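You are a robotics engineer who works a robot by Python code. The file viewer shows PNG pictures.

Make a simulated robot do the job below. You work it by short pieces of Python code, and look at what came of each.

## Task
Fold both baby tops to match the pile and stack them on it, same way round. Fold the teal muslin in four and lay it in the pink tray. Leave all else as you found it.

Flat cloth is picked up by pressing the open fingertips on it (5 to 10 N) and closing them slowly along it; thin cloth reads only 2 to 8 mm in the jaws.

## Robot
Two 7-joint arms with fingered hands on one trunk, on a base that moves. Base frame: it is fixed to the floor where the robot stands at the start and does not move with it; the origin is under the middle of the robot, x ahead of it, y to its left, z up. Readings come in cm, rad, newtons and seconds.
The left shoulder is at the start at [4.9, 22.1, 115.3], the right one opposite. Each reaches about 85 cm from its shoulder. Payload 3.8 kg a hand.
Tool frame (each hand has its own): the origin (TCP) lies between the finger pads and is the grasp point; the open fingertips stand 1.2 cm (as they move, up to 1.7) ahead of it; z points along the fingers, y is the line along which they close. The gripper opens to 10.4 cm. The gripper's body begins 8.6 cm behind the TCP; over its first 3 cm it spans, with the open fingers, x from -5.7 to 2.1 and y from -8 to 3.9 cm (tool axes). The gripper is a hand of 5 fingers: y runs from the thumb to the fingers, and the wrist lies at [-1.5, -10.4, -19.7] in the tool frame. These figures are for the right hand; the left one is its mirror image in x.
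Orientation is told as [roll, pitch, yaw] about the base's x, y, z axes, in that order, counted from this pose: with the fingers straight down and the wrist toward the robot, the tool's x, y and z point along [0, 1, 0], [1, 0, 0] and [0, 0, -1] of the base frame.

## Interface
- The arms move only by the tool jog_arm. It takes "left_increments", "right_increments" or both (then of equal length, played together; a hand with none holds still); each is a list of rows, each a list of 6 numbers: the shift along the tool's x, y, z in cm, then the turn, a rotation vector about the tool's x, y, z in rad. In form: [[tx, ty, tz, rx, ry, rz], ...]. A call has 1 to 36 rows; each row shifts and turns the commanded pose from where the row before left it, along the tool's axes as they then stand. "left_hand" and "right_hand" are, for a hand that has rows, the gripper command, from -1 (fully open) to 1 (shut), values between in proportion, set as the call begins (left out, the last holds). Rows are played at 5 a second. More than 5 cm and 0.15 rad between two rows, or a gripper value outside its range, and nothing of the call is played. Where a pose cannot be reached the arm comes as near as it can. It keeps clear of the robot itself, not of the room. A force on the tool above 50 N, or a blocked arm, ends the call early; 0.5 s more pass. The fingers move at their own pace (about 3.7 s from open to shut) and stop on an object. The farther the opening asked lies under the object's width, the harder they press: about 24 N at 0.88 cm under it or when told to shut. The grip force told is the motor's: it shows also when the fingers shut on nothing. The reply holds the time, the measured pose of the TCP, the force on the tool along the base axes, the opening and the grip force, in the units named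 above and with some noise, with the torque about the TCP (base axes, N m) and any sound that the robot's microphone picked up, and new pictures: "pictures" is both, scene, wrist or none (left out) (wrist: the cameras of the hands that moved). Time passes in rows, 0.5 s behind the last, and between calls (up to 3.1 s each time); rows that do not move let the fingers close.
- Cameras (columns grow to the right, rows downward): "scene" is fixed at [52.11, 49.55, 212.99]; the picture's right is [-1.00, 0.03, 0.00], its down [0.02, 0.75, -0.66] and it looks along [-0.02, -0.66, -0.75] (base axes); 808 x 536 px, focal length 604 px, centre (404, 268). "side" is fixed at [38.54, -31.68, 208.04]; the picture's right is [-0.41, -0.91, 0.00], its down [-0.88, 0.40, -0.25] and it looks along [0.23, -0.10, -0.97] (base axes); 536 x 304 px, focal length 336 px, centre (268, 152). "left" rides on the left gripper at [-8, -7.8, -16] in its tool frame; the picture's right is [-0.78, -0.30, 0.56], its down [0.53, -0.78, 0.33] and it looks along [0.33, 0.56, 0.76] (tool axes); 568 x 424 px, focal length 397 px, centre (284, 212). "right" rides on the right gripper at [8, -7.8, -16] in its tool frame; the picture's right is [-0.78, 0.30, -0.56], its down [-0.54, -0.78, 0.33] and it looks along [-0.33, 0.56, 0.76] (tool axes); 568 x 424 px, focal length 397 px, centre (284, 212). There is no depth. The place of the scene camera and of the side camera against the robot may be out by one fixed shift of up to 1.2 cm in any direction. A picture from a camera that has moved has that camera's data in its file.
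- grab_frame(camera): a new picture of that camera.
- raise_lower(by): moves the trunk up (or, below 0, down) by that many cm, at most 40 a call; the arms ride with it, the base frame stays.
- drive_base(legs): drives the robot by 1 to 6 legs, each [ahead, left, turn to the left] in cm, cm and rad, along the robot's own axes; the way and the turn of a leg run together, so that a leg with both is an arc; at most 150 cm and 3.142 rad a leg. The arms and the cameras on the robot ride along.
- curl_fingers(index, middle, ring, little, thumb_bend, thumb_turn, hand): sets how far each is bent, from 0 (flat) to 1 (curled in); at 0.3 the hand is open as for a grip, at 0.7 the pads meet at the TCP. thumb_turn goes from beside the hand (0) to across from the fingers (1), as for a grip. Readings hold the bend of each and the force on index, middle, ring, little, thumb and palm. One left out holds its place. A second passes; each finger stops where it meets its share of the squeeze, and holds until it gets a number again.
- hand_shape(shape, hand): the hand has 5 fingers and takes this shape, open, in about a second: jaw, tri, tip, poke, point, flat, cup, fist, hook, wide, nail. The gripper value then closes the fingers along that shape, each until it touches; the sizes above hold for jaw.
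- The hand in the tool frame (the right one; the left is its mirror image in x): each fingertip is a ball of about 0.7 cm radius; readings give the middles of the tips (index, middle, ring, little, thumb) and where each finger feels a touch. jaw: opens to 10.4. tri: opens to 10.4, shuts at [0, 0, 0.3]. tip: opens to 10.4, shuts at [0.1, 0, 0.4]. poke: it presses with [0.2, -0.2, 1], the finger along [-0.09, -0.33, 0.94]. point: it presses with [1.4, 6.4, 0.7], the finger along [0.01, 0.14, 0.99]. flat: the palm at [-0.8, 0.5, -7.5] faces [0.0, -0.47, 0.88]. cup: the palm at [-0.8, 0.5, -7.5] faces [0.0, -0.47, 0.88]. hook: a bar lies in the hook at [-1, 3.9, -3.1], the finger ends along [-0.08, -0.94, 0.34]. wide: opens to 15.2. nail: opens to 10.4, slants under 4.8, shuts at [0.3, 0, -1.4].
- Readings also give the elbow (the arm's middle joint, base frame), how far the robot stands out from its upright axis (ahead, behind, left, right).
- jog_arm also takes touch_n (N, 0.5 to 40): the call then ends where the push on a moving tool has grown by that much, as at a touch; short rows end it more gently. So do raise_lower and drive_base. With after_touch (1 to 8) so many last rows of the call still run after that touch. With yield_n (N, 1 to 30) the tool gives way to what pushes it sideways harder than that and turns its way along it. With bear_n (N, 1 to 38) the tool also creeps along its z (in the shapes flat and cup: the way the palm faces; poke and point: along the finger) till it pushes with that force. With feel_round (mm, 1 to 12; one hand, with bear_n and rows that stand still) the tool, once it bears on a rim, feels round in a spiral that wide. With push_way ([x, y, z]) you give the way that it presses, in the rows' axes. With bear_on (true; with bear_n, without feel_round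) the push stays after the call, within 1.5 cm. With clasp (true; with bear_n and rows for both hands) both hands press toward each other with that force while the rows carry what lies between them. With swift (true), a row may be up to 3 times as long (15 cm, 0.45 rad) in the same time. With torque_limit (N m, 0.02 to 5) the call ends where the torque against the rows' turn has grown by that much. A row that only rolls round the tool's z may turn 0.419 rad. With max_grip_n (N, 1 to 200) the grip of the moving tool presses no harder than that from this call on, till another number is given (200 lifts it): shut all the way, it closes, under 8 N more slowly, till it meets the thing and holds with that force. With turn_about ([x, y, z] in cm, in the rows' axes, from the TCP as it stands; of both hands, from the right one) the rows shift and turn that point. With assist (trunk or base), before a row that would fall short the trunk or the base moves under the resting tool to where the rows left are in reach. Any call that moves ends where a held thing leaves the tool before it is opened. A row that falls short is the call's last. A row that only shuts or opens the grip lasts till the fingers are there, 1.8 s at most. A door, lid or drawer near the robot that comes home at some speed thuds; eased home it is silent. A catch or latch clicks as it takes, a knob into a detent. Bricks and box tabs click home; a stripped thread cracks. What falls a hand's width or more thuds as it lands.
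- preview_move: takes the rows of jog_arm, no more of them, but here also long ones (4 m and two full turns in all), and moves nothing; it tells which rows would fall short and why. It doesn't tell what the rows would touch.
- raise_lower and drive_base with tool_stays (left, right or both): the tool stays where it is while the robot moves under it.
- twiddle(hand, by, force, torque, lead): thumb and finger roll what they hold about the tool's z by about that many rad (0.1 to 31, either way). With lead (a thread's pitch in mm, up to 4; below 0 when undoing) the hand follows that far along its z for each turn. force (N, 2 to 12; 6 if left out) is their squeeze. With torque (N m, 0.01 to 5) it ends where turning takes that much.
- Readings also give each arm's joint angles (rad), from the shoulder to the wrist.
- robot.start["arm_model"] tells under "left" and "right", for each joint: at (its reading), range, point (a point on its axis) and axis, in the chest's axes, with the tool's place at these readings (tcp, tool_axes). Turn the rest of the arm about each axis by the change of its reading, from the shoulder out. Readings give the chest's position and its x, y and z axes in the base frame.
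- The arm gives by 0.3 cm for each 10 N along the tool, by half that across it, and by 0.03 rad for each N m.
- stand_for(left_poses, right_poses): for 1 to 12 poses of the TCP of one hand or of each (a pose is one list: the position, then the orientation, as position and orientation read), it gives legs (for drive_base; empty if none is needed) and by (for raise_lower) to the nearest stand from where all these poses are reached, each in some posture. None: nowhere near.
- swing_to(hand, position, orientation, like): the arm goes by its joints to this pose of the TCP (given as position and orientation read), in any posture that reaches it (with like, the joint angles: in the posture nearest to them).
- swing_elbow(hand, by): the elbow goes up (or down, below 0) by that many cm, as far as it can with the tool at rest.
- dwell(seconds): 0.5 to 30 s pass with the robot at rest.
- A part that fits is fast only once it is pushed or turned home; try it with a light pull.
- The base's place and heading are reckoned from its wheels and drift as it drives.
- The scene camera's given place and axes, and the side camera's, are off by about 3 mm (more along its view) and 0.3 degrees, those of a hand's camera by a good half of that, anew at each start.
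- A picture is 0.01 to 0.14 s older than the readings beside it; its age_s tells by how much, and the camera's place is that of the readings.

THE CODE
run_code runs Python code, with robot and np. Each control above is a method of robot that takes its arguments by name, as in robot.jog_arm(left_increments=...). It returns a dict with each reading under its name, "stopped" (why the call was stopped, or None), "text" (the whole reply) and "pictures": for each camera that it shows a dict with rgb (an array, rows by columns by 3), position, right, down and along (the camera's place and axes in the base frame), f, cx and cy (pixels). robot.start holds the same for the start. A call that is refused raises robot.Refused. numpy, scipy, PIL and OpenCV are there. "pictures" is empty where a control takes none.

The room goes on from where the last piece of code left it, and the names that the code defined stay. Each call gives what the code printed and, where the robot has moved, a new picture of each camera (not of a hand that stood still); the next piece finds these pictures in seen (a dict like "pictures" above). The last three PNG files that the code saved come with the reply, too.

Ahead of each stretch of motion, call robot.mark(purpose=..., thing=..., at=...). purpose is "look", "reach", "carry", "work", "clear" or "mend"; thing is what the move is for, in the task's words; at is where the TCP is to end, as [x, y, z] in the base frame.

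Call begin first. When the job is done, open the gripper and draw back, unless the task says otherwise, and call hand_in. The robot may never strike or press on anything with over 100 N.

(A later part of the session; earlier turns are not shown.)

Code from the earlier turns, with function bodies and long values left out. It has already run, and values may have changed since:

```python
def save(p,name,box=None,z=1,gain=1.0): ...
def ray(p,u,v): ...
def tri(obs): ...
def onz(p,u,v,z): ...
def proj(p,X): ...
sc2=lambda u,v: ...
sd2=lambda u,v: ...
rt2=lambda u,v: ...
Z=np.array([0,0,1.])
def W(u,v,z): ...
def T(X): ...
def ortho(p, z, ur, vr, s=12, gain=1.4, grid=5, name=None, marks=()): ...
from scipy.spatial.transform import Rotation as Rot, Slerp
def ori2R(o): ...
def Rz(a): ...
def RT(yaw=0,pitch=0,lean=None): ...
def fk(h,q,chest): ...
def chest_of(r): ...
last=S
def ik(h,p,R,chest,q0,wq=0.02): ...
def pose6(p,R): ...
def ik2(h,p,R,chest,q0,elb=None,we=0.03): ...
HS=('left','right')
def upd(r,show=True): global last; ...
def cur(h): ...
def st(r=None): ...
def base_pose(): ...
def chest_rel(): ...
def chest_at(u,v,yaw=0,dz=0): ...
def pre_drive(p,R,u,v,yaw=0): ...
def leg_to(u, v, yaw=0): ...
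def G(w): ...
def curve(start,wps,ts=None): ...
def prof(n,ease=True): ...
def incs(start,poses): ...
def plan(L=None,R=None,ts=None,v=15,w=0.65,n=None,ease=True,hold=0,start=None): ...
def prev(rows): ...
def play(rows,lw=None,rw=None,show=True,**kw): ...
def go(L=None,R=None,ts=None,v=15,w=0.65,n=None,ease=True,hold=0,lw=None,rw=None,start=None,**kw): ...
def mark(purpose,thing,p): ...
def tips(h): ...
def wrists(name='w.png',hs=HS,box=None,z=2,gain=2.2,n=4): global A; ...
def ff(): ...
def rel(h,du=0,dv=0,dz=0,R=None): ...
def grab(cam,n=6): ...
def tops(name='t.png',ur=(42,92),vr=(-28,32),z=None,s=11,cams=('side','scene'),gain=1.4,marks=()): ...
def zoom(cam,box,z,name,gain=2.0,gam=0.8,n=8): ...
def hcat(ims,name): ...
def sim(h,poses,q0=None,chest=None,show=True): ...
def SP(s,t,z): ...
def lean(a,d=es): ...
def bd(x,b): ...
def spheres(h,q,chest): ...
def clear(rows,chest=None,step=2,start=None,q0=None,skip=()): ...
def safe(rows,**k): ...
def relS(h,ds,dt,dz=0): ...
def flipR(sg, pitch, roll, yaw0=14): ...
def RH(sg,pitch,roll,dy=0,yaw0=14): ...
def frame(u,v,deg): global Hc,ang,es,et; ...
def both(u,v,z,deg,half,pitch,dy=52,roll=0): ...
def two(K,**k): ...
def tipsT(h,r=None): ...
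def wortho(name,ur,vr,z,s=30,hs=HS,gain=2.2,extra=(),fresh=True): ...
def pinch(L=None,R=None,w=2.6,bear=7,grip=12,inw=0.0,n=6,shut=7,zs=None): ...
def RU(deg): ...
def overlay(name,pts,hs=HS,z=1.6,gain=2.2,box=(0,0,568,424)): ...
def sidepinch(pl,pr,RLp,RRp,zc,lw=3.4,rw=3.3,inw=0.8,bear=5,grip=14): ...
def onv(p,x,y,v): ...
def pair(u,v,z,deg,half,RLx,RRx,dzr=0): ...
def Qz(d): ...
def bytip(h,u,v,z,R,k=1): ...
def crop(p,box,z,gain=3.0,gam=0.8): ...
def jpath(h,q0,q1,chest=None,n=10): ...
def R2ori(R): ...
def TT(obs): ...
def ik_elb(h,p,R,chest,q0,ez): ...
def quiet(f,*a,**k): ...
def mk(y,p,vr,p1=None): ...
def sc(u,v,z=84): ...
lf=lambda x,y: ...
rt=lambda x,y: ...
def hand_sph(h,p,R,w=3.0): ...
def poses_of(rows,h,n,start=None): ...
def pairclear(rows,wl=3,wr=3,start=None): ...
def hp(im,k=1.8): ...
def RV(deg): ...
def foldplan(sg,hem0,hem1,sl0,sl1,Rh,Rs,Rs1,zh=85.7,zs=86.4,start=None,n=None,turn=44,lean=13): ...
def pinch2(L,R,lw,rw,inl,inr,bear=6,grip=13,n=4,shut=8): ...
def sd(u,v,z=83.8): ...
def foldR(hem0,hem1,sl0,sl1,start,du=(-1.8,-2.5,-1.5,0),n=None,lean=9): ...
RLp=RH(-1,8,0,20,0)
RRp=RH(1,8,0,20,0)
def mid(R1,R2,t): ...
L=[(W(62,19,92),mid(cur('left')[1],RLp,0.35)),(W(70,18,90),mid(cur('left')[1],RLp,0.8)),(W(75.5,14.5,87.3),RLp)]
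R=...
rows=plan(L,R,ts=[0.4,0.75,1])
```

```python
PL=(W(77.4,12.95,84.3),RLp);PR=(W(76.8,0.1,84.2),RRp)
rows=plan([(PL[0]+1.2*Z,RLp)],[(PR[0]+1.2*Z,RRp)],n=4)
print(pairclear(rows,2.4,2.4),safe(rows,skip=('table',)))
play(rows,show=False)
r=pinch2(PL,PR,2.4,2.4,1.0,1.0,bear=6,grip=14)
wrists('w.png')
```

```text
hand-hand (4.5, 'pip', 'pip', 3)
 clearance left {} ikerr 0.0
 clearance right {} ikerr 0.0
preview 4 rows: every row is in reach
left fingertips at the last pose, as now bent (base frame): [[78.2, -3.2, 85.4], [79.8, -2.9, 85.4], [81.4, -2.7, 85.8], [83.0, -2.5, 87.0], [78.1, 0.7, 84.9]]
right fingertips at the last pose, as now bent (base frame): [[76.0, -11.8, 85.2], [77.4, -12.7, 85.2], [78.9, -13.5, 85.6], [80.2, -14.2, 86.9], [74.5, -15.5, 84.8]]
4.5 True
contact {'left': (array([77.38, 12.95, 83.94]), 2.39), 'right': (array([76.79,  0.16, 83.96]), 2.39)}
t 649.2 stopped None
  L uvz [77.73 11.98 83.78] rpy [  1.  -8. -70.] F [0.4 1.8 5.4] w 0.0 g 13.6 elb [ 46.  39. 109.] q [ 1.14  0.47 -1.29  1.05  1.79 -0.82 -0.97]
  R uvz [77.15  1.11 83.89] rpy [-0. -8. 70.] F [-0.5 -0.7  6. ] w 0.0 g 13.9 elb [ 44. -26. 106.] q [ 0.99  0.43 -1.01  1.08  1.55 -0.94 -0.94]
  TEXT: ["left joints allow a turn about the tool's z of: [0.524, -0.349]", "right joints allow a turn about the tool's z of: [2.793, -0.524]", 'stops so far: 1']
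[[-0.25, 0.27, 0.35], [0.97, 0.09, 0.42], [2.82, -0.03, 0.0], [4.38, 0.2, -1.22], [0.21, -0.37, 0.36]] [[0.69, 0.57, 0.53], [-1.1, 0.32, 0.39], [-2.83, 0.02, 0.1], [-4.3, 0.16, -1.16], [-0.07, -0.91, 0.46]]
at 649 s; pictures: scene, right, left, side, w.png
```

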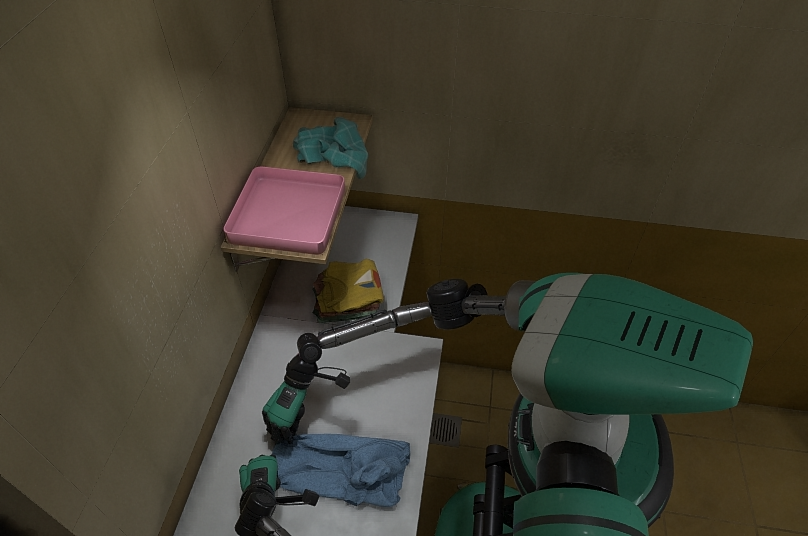

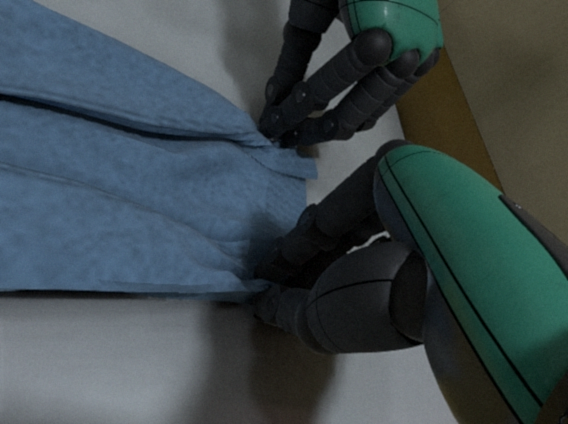

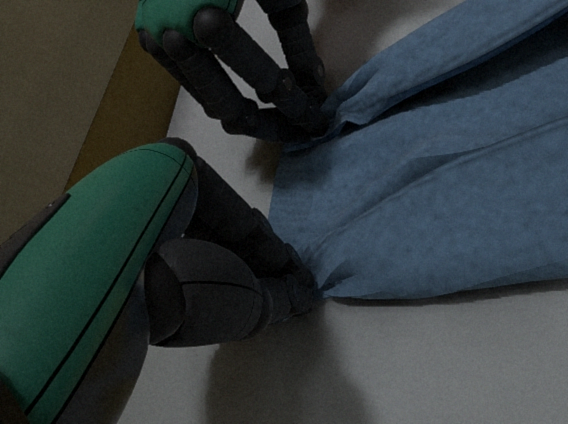

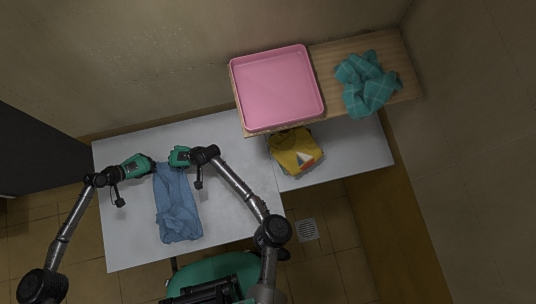

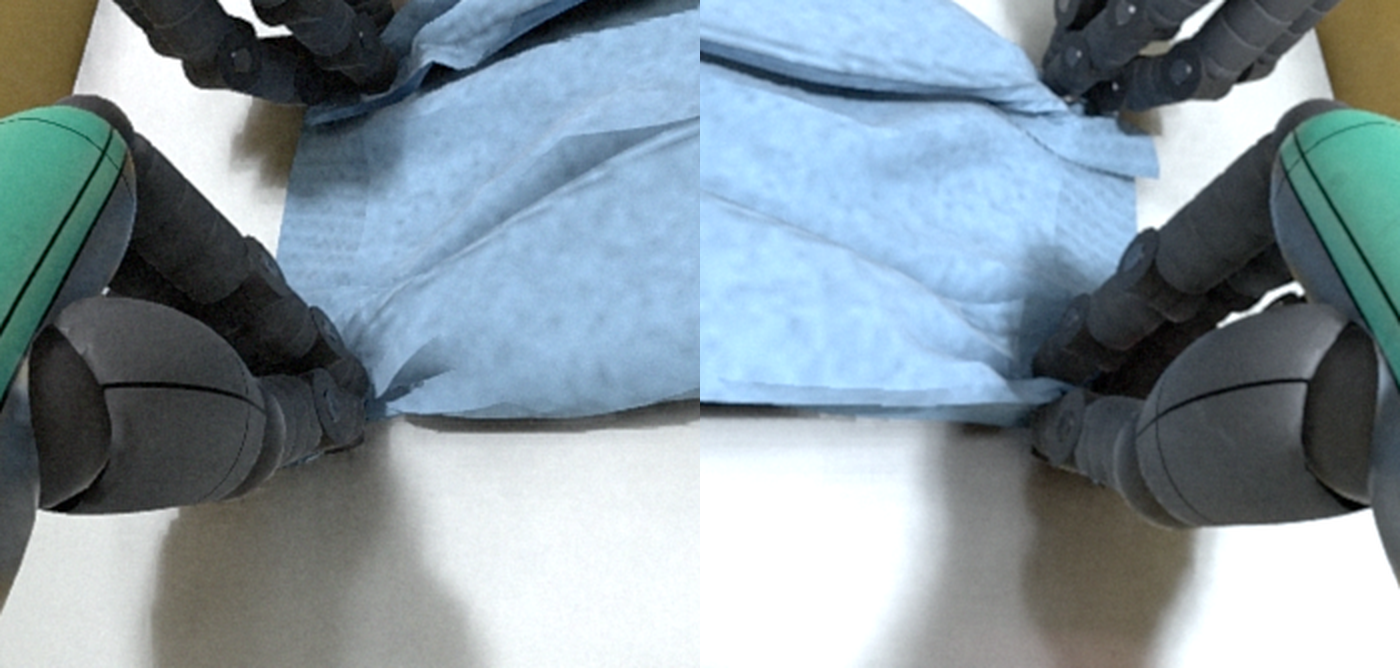

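```python
def pp(u,z,roll,vc=6.55,half=5.5,du=0.25,pitch=8,dy=20):
    return (W(u+du,vc+half,z),RH(-1,pitch,roll,dy,0)),(W(u-du,vc-half,z),RH(1,pitch,roll,dy,0))
K=[pp(74.3,91.5,16),pp(68.0,95.2,38,6.4,5.6),pp(60.8,94.2,60,6.3,5.6),pp(54.6,89.0,78,6.2,5.6)]
rows=plan([k[0] for k in K],[k[1] for k in K],v=14)
n=len(rows['left']);print(n,pairclear(rows,0,0),safe(rows,skip=('table',)))
sim('left',[k[0] for k in K])
mark('work','hem half of the blue top',K[-1][0][0])
k=int(n*0.36)
play({h:rows[h][:k] for h in HS})
rest={h:rows[h][k:] for h in HS}
print(last['left_fingertips'],last['right_fingertips'])
wrists('w.png')
```

```text
hand-hand (3.2, 'pip', 'pip', 0)
 clearance left {} ikerr 0.0
 clearance right {} ikerr 0.0
preview 15 rows: every row is in reach
left fingertips at the last pose, as now bent (base frame): [[56.3, 1.2, 88.6], [56.7, 1.9, 89.7], [56.8, 2.6, 91.4], [56.0, 3.2, 93.0], [56.6, 2.0, 88.8]]
right fingertips at the last pose, as now bent (base frame): [[54.0, -8.5, 88.3], [54.1, -9.3, 89.8], [54.0, -10.3, 91.3], [53.0, -10.6, 92.9], [53.9, -10.1, 88.4]]
15 3.2 True
[75. 12. 92.] q [ 0.86  0.65 -0.9   1.61  1.28 -0.83 -0.72] err 0.0 elb [ 40.  44. 106.] wr [ 67.  25. 108.]
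[68. 12. 95.] q [ 0.52  0.84 -0.76  2.09  0.78 -0.6  -0.54] err 0.0 elb [ 33.  49. 104.] wr [ 55.  25. 108.]
[61. 12. 94.] q [ 0.06  0.91 -0.69  2.3  -0.27 -0.28 -0.03] err 0.0 elb [ 23.  51. 102.] wr [ 44.  25. 101.]
[55. 12. 89.] q [ 0.29  1.03 -1.33  2.13 -1.8  -0.7   1.17] err 0.0 elb [ 26.  52. 105.] wr [37. 25. 90.]
t 650.8 stopped None
  L uvz [73.88 12.04 92.07] rpy [ 19. -14. -74.] F [-0.1  0.1  0.5] w 0.0 g 2.4 elb [ 42.  48. 112.] q [ 1.18  0.82 -1.36  1.7   1.38 -0.54 -0.58]
  R uvz [73.26  1.01 91.91] rpy [-19. -14.  74.] F [ 0.  -0.2 -1.1] w 0.0 g 14.4 elb [ 40. -33. 107.] q [ 0.89  0.74 -1.    1.72  1.24 -0.73 -0.64]
  TEXT: ["left joints allow a turn about the tool's z of: [2.793, 0.0]", "right joints allow a turn about the tool's z of: [2.618, -2.793]", 'stops so far: 1']
[[-0.52, 0.46, 0.54], [1.08, 0.26, 0.4], [2.82, 0.32, -0.01], [4.31, 0.54, -1.21], [0.09, -0.38, 0.27]] [[0.69, 0.57, 0.53], [-1.1, 0.32, 0.39], [-2.83, 0.02, 0.1], [-4.3, 0.16, -1.16], [-0.06, -0.85, 0.36]]
at 652 s; pictures: scene, right, left, side, w.png
```

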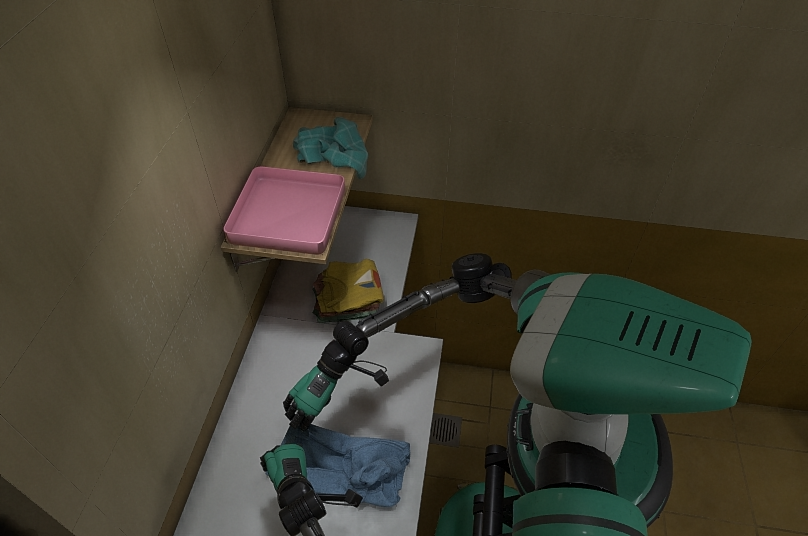

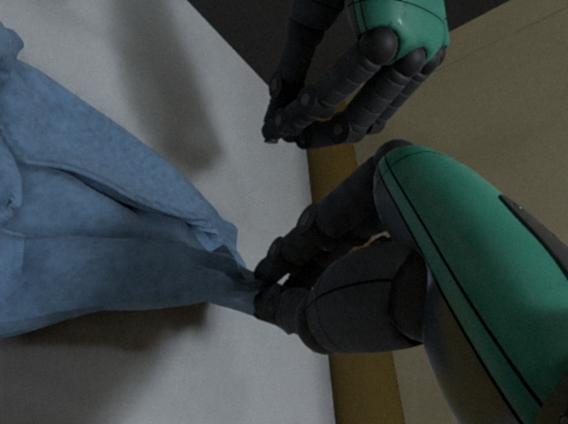

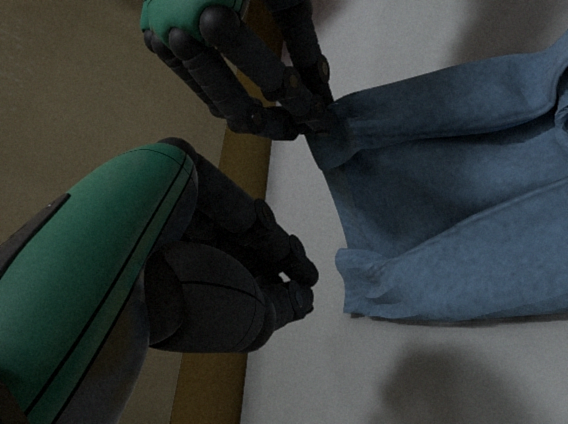

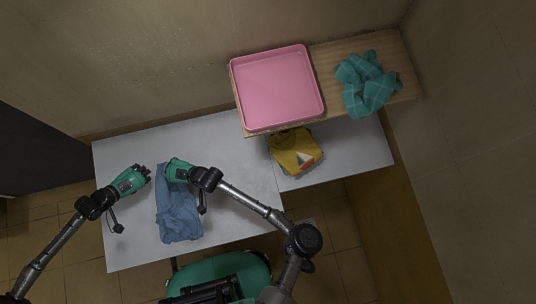

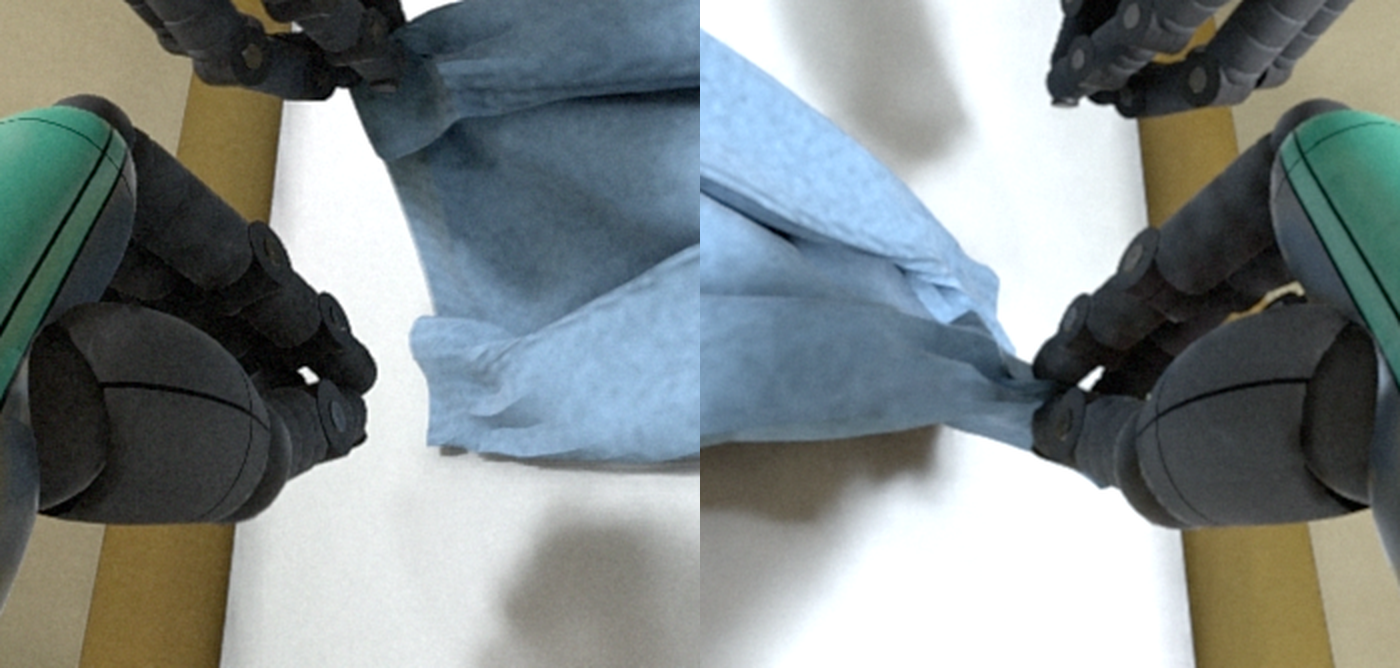

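```python
mark('mend','left hem corner of the blue top',W(77,12.5,84))
rows=plan([(W(76,14,87),RLp)],[(W(76.8,1.3,86),RH(1,8,3,20,0))],v=10)
print(pairclear(rows,3.4,0),safe(rows,skip=('table',)))
play(rows,lw=3.4)
wortho('o.png',(66,84),(-5,19),83.4,s=28,gain=2.0)
wrists('w.png')
```

```text
hand-hand (3.1, 'pip', 'pip', 0)
 clearance left {} ikerr 0.0
 clearance right {} ikerr 0.0
preview 5 rows: every row is in reach
left fingertips at the last pose, as now bent (base frame): [[76.6, -0.6, 86.7], [78.3, -0.1, 86.6], [80.0, 0.2, 87.0], [81.5, 0.4, 88.2], [77.2, 0.4, 86.6]]
right fingertips at the last pose, as now bent (base frame): [[75.7, -11.7, 85.6], [77.0, -12.7, 85.8], [78.3, -14.0, 86.1], [79.5, -14.7, 87.5], [75.6, -13.3, 85.5]]
3.1 True
t 653.4 stopped None
  L uvz [75.97 13.95 86.96] rpy [ -0.  -8. -70.] F [ 0.1 -0.4  0.7] w 3.41 g 0.1 elb [ 45.  43. 111.] q [ 1.16  0.61 -1.29  1.24  1.79 -0.84 -0.89]
  R uvz [76.82  1.32 86.1 ] rpy [-3. -9. 71.] F [ 0.2  0.3 -0.5] w 0.0 g 13.5 elb [ 44. -27. 106.] q [ 0.98  0.48 -1.    1.22  1.51 -0.92 -0.87]
  TEXT: ["left joints allow a turn about the tool's z of: [0.873, -0.349]", "right joints allow a turn about the tool's z of: [3.142, -0.873]", 'stops so far: 1']
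at 653 s; pictures: scene, right, left, side, o.png, w.png
```

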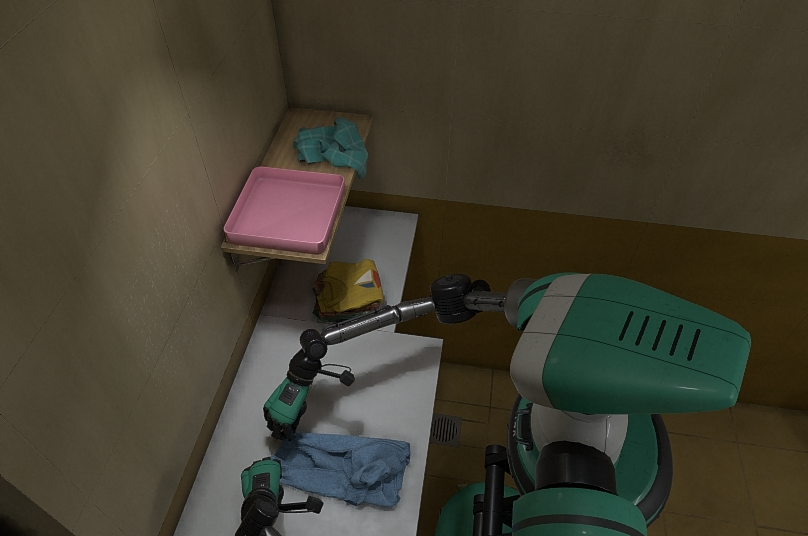

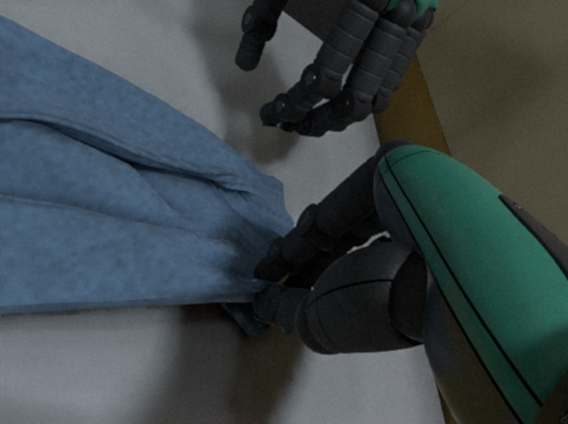

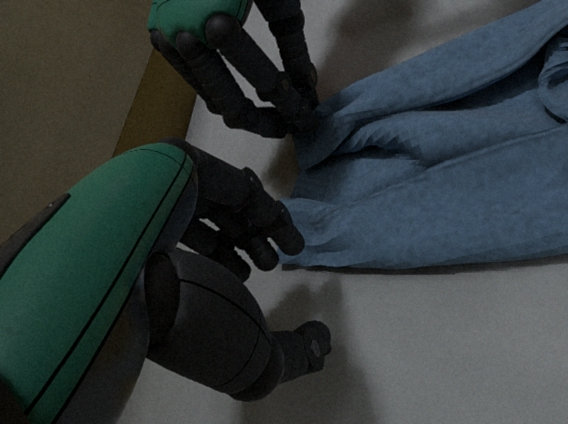

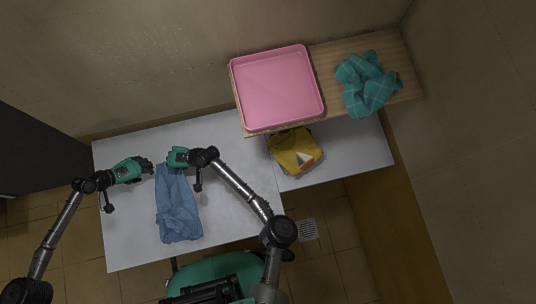

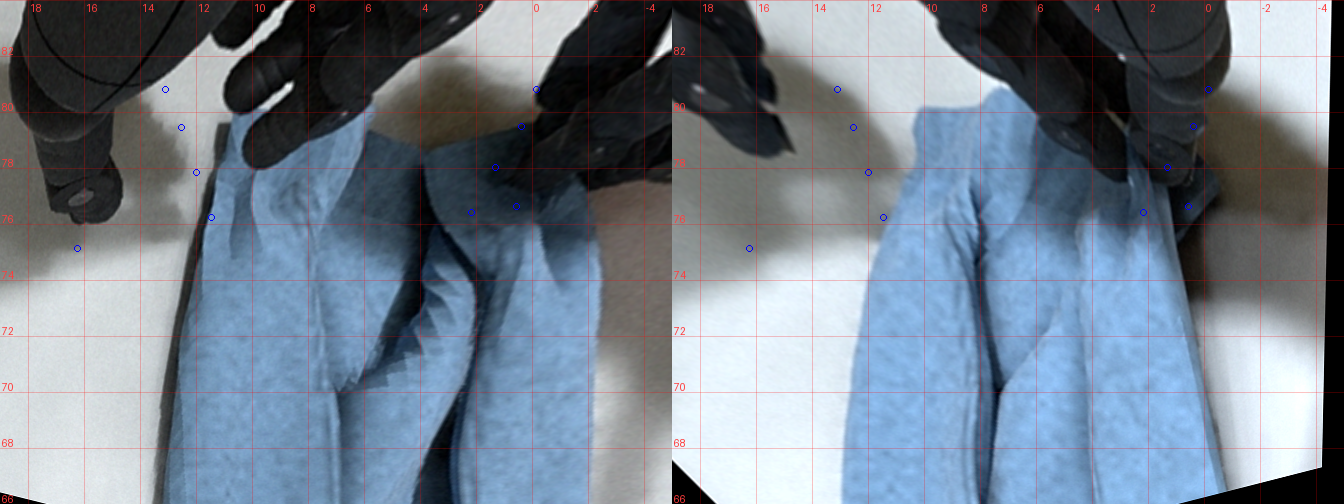

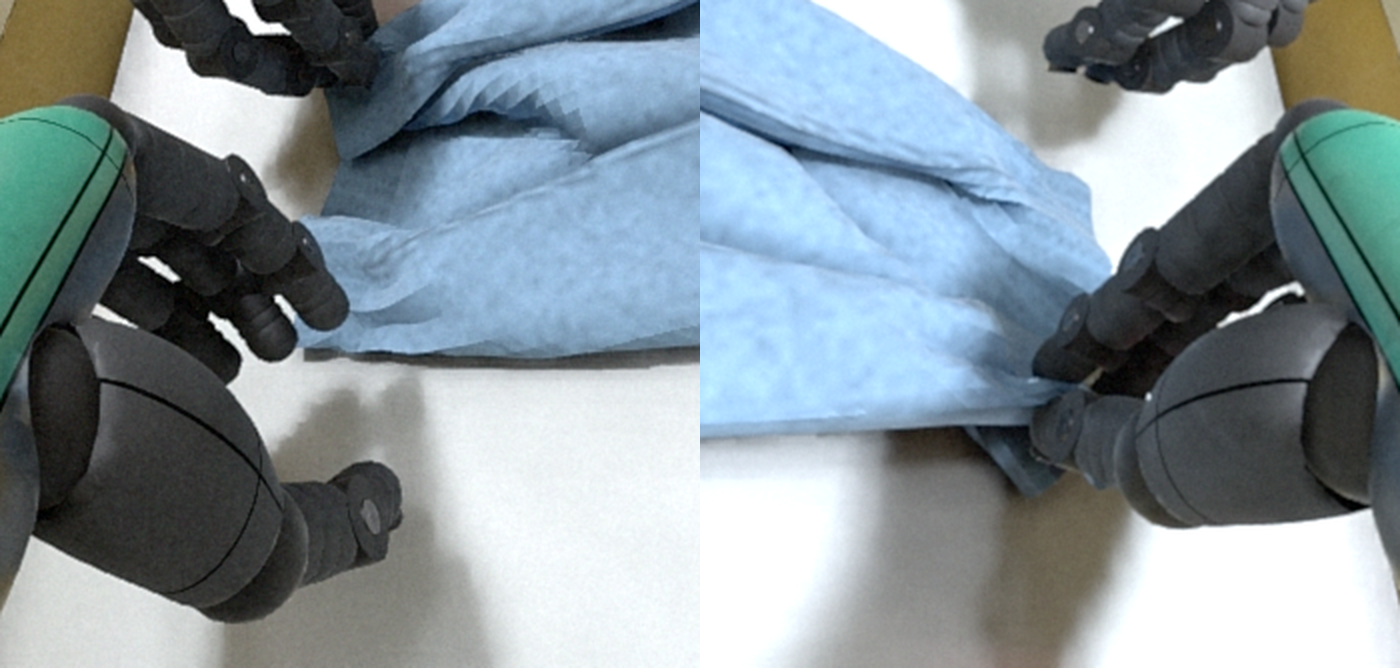

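```python
RLq=RH(-1,4,0,20,0)
PL=(W(77.1,10.2,84.2),RLq)
rows=plan([(PL[0]+1.4*Z,RLq)],[(W(76.9,0.0,85.6),RH(1,16,3,20,0))],n=5)
print(pairclear(rows,3.0,0),safe(rows,skip=('table',)))
play(rows,lw=3.0,show=False)
pinch(L=[PL],w=3.0,bear=6.5,grip=14,inw=0.0,n=4,shut=8)
print(last['left_fingertips'])
wrists('w.png')
```

```text
hand-hand (2.5, 'pip', 'pip', 4)
 clearance left {} ikerr 0.0
 clearance right {} ikerr 0.0
preview 5 rows: every row is in reach
left fingertips at the last pose, as now bent (base frame): [[77.4, -6.3, 85.4], [79.1, -6.0, 85.4], [80.8, -5.8, 85.8], [82.3, -5.7, 87.0], [77.2, -1.4, 85.1]]
right fingertips at the last pose, as now bent (base frame): [[75.5, -12.9, 85.2], [76.9, -14.0, 85.3], [78.1, -15.3, 85.6], [79.2, -16.1, 86.9], [75.4, -14.5, 84.9]]
2.5 True
contact {'left': (array([77.08, 10.13, 83.82]), 2.91)}
t 659.8 stopped None
  L uvz [77.05 10.06 83.85] rpy [  0.  -4. -70.] F [-0.1  0.7  6. ] w 0.0 g 13.9 elb [ 47.  38. 110.] q [ 1.17  0.43 -1.33  1.06  1.71 -0.84 -0.86]
  R uvz [76.86  0.01 85.55] rpy [ -3. -17.  71.] F [-0.1  0.2 -0.5] w 0.0 g 13.9 elb [ 42. -28. 105.] q [ 0.89  0.52 -0.9   1.2   1.64 -0.88 -1.05]
  TEXT: ["left joints allow a turn about the tool's z of: [0.524, -2.618]", 'stops so far: 1']
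[[-0.28, 0.37, 0.44], [1.05, 0.21, 0.37], [2.77, -0.03, 0.01], [4.25, 0.09, -1.15], [0.2, -0.92, 0.42]]
at 660 s; pictures: scene, right, left, side, w.png
```

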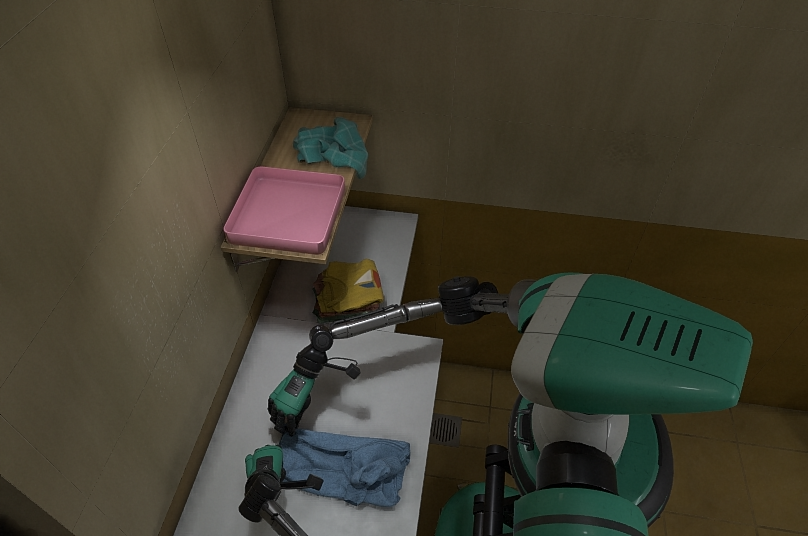

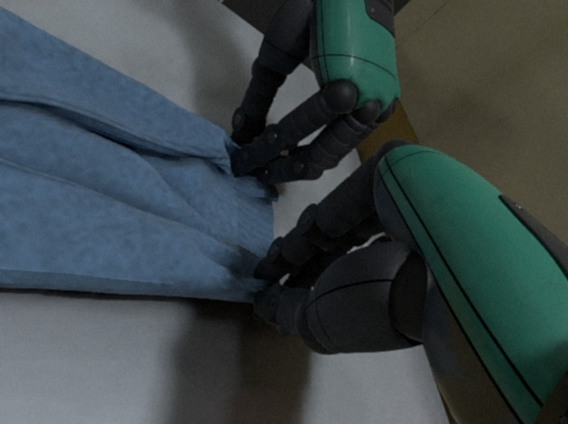

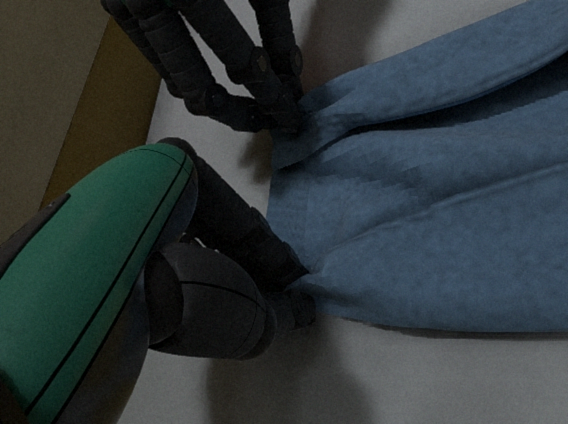

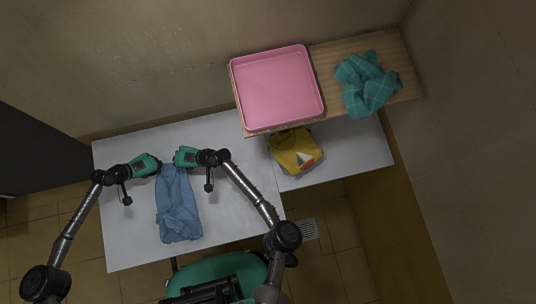

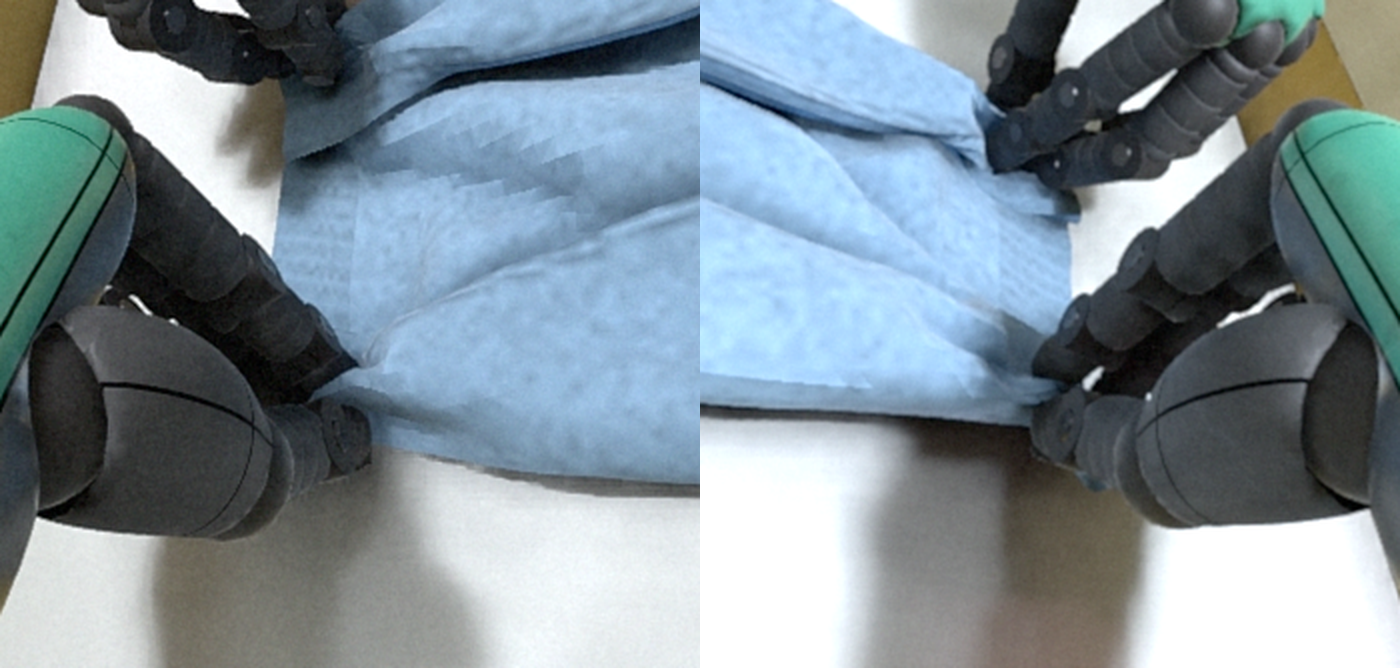

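```python
K=[pp(74.3,91.5,16,6.0,5.05,0.1),pp(68.0,95.2,38,6.3,5.1,0.1),pp(60.8,94.2,60,6.3,5.1,0.1),pp(54.6,89.0,78,6.2,5.1,0.1)]
rows=plan([k[0] for k in K],[k[1] for k in K],v=13)
n=len(rows['left']);print(n,pairclear(rows,0,0),safe(rows,skip=('table',)))
mark('work','hem half of the blue top',K[-1][0][0])
k=int(n*0.4)
play({h:rows[h][:k] for h in HS},show=False)
rest={h:rows[h][k:] for h in HS}
def gap(h): f=last[h+'_fingertips'];return round(f[0][1]-f[4][1],2),last[h+'_grip_force'] if h+'_grip_force' in last else None
print(gap('left'),gap('right'),[k for k in last if 'left' in k])
if gap('left')[0]>1.0 and gap('right')[0]>1.0:
    play(rest)
tops('t.png',ur=(42,88),vr=(-16,26),z=84,s=15,gain=1.7)
wrists('w.png')
```

```text
hand-hand (2.4, 'pip', 'pip', 4)
 clearance left {} ikerr 0.0
 clearance right {} ikerr 0.0
preview 16 rows: every row is in reach
left fingertips at the last pose, as now bent (base frame): [[56.1, 0.7, 88.6], [56.5, 1.3, 89.7], [56.6, 2.1, 91.3], [55.8, 2.8, 92.9], [56.5, 2.0, 88.5]]
right fingertips at the last pose, as now bent (base frame): [[54.3, -8.0, 88.5], [54.4, -8.8, 90.0], [54.3, -9.8, 91.5], [53.2, -10.1, 93.2], [54.2, -9.6, 88.7]]
16 2.4 True
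(1.29, 13.6) (1.38, 13.9) ['left_position', 'left_orientation', 'left_wrist_force', 'left_moment', 'left_grip_width', 'left_grip_force', 'left_shape', 'left_bend', 'left_finger forces', 'left_fingertips', 'left_joint angles', 'left_elbow', 'trunk travel left (down, up)', "left joints allow a turn about the tool's z of", 'left_mean force', 'stopped in row 3 (left hand)', 'left_touch', 'left_still pressing with']
t 665.3 stopped None
  L uvz [54.77 11.28 88.61] rpy [ 80. -21. -94.] F [-0.1 -0.2  0.3] w 0.0 g 13.7 elb [ 6. 35. 97.] q [-0.59  0.23 -0.25  2.12 -1.    0.46 -0.16]
  R uvz [54.54  1.07 88.95] rpy [-80. -21.  94.] F [-0.1  0.1 -0.8] w 0.0 g 13.9 elb [  9. -28.  98.] q [-0.53  0.47 -0.37  2.13 -0.46  0.32 -0.57]
  TEXT: ["left joints allow a turn about the tool's z of: [0.349, -0.698]", "right joints allow a turn about the tool's z of: [1.047, -3.316]", 'stops so far: 1']
at 665 s; pictures: scene, right, left, side, t.png, w.png
```

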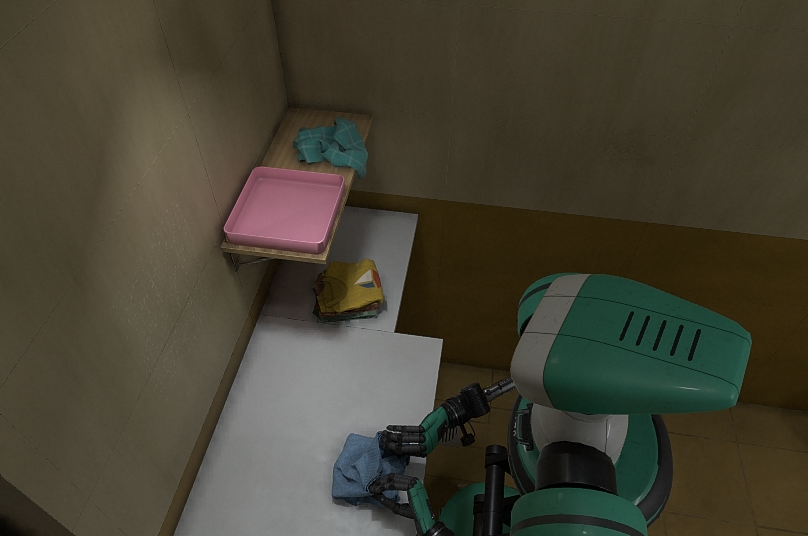

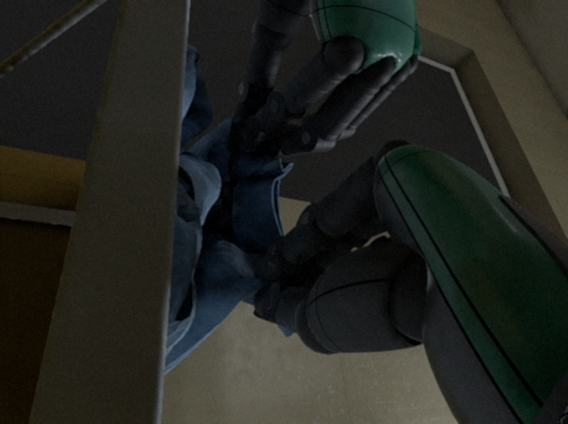

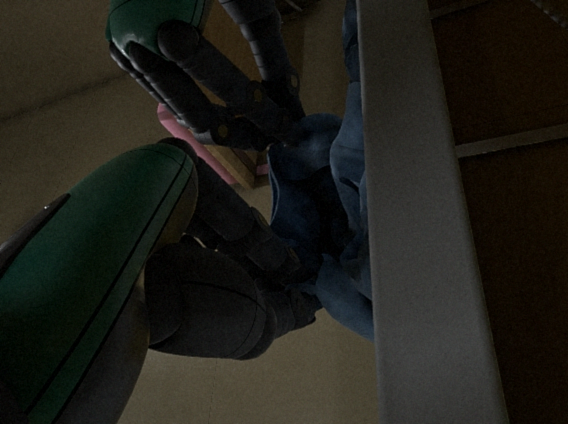

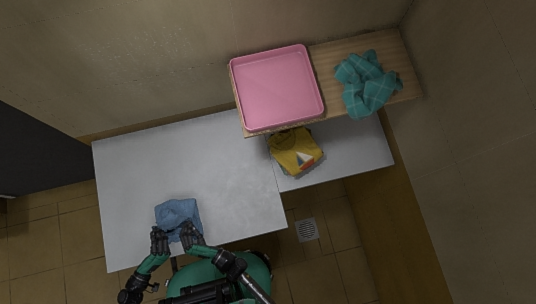

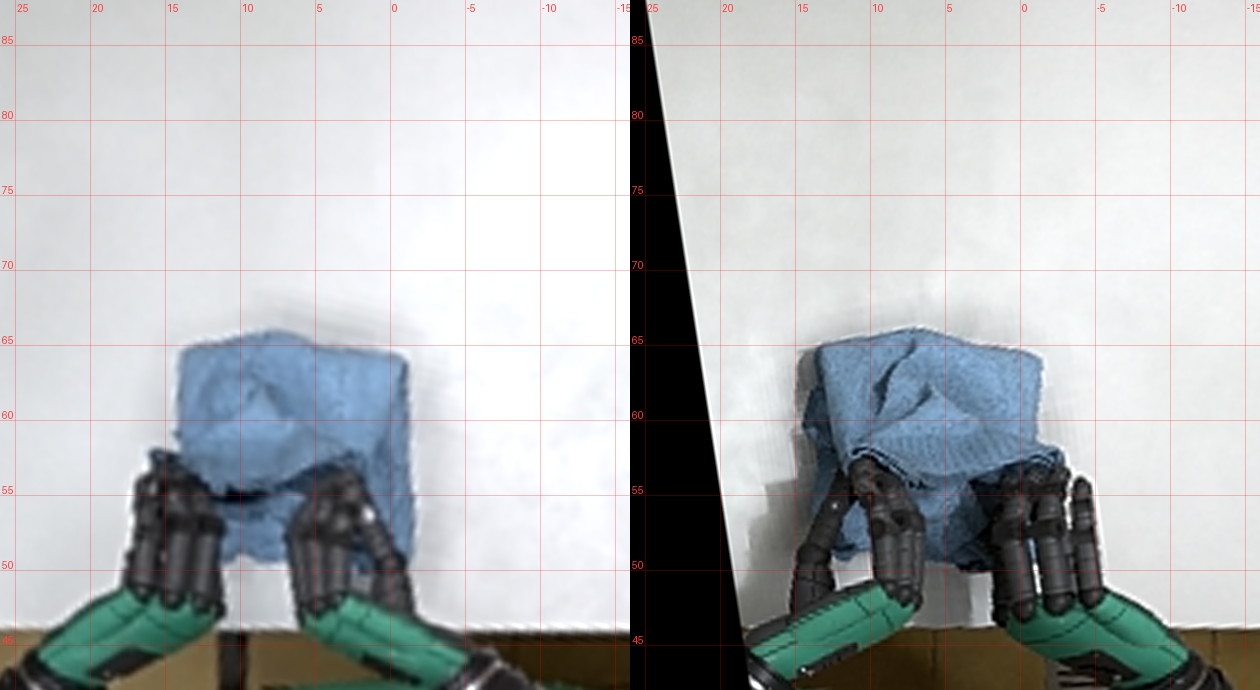

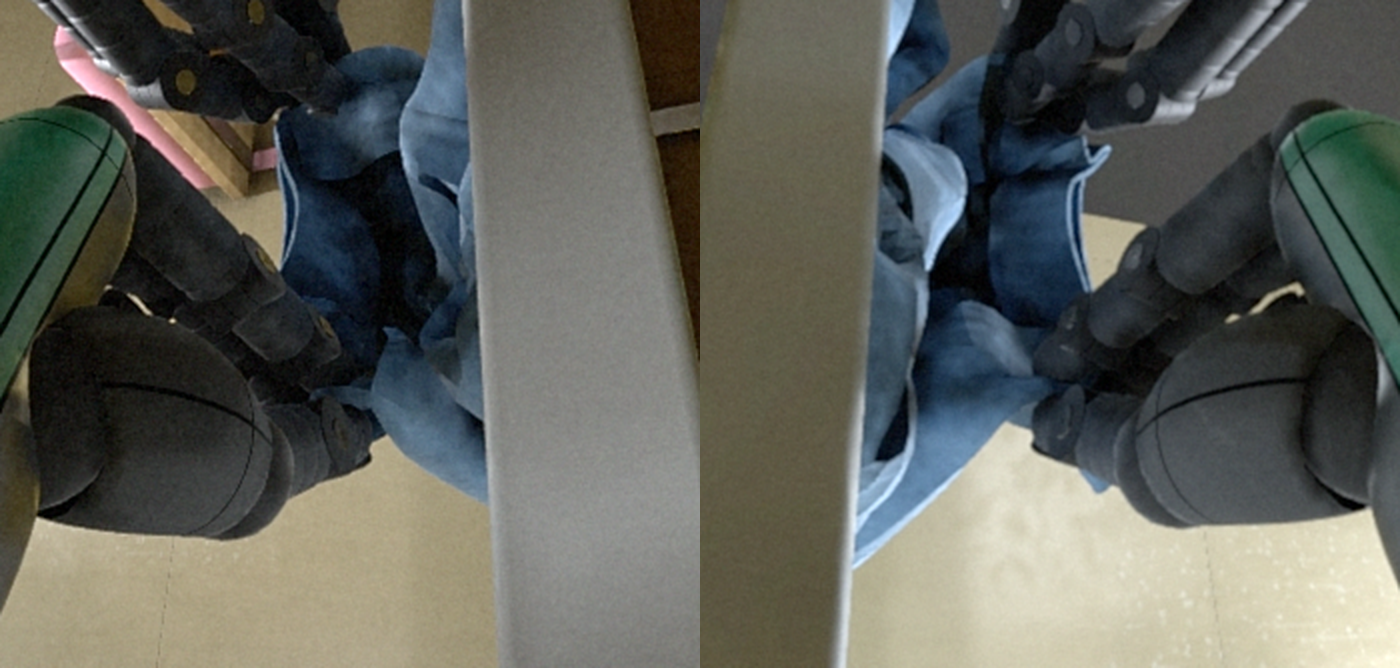

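```python
a=pp(54.2,87.6,78,6.2,5.15,0.1)
rows=plan([a[0]],[a[1]],n=3)
print(safe(rows)); play(rows,show=False)
K=[pp(53.3,87.6,78,6.2,5.3,0.1),pp(51.3,87.8,76,6.2,5.8,0.1),pp(49.8,88.8,70,6.2,8.5,0.1),pp(51,89.5,55,6.2,11.5,0.1)]
rows=plan([k[0] for k in K],[k[1] for k in K],ts=[0.25,0.5,0.75,1],n=14)
print(pairclear(rows,2.6,2.6),safe(rows))
```

```text
clearance left {'table': (np.float64(2.1), 'thumb', 2)} ikerr 0.0
 clearance right {'table': (np.float64(2.1), 'thumb', 2)} ikerr 0.0
preview 3 rows: every row is in reach
left fingertips at the last pose, as now bent (base frame): [[55.6, 0.9, 87.6], [56.0, 1.4, 88.7], [56.1, 2.3, 90.3], [55.3, 3.0, 91.9], [56.0, 2.2, 87.5]]
right fingertips at the last pose, as now bent (base frame): [[53.9, -8.0, 87.2], [54.0, -8.9, 88.7], [53.9, -9.8, 90.2], [52.8, -10.1, 91.8], [53.7, -9.5, 87.2]]
True
 hand-hand (1.9, 'pip', 'pip', 0)
 clearance left {'table': (np.float64(2.1), 'thumb', 2)} ikerr 0.0
 clearance right {'table': (np.float64(2.1), 'thumb', 2)} ikerr 0.0
preview 14 rows: every row is in reach
left fingertips at the last pose, as now bent (base frame): [[53.6, 7.7, 89.3], [54.4, 8.1, 90.3], [55.1, 8.9, 91.7], [55.0, 9.4, 93.5], [54.0, 9.0, 89.1]]
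right fingertips at the last pose, as now bent (base frame): [[49.5, -13.6, 88.9], [50.1, -14.6, 90.2], [50.6, -15.6, 91.6], [50.2, -16.0, 93.5], [49.3, -15.1, 89.0]]
1.9 True
at 666 s; pictures: scene, right, left, side
```

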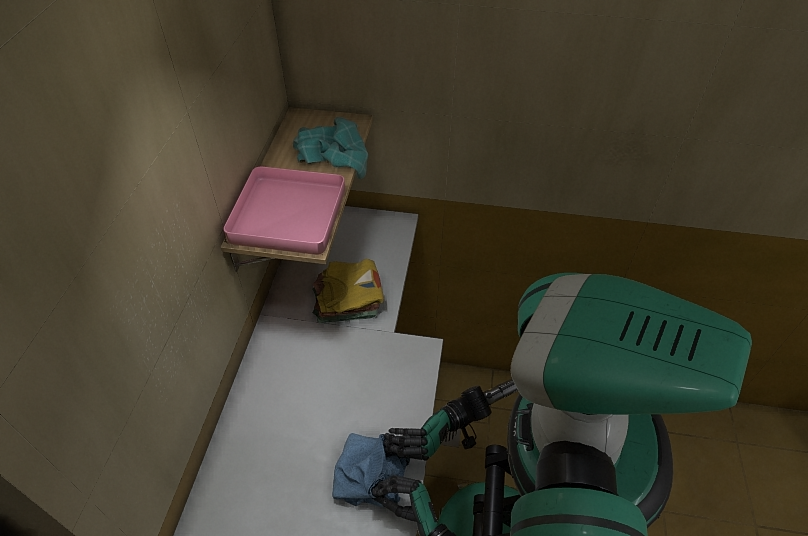

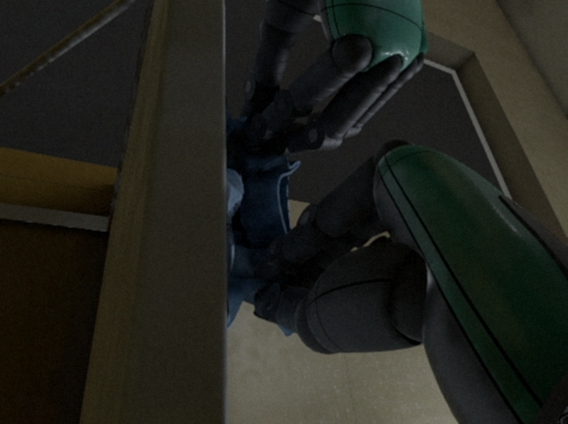

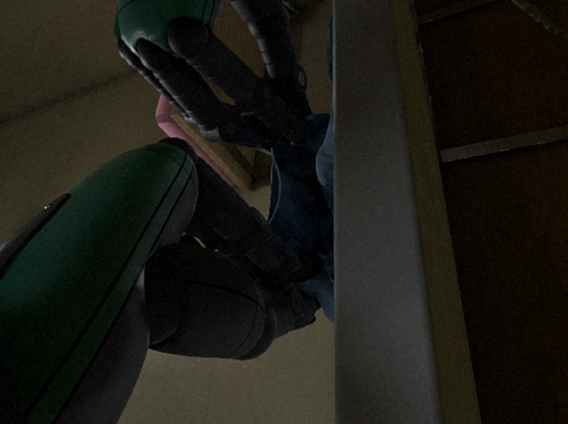

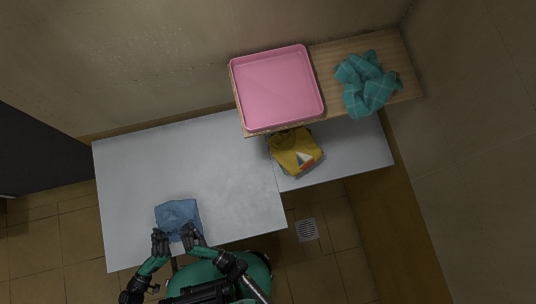

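```python
mark('clear','blue top',K[-1][0][0])
play(rows,lw=2.6,rw=2.6)
tops('t.png',ur=(42,72),vr=(-12,24),z=84.5,s=18,gain=1.7)
wrists('w.png')
```

```text
t 670.3 stopped None
  L uvz [51.19 17.76 89.5 ] rpy [ 56. -21. -85.] F [-0.1 -0.3  0.9] w 2.76 g 0.1 elb [ 11.  51. 107.] q [-0.71  0.92 -0.2   2.42 -0.85 -0.02  0.38]
  R uvz [50.96 -5.26 89.53] rpy [-56. -21.  85.] F [-0.2 -0.4 -0.4] w 2.6 g 0.0 elb [ 10. -38. 107.] q [-0.74  0.92 -0.16  2.42 -0.22  0.01 -0.25]
  TEXT: ["left joints allow a turn about the tool's z of: [0.349, -1.047]", "right joints allow a turn about the tool's z of: [1.222, -0.524]", 'stops so far: 1']
at 670 s; pictures: scene, right, left, side, t.png, w.png
```

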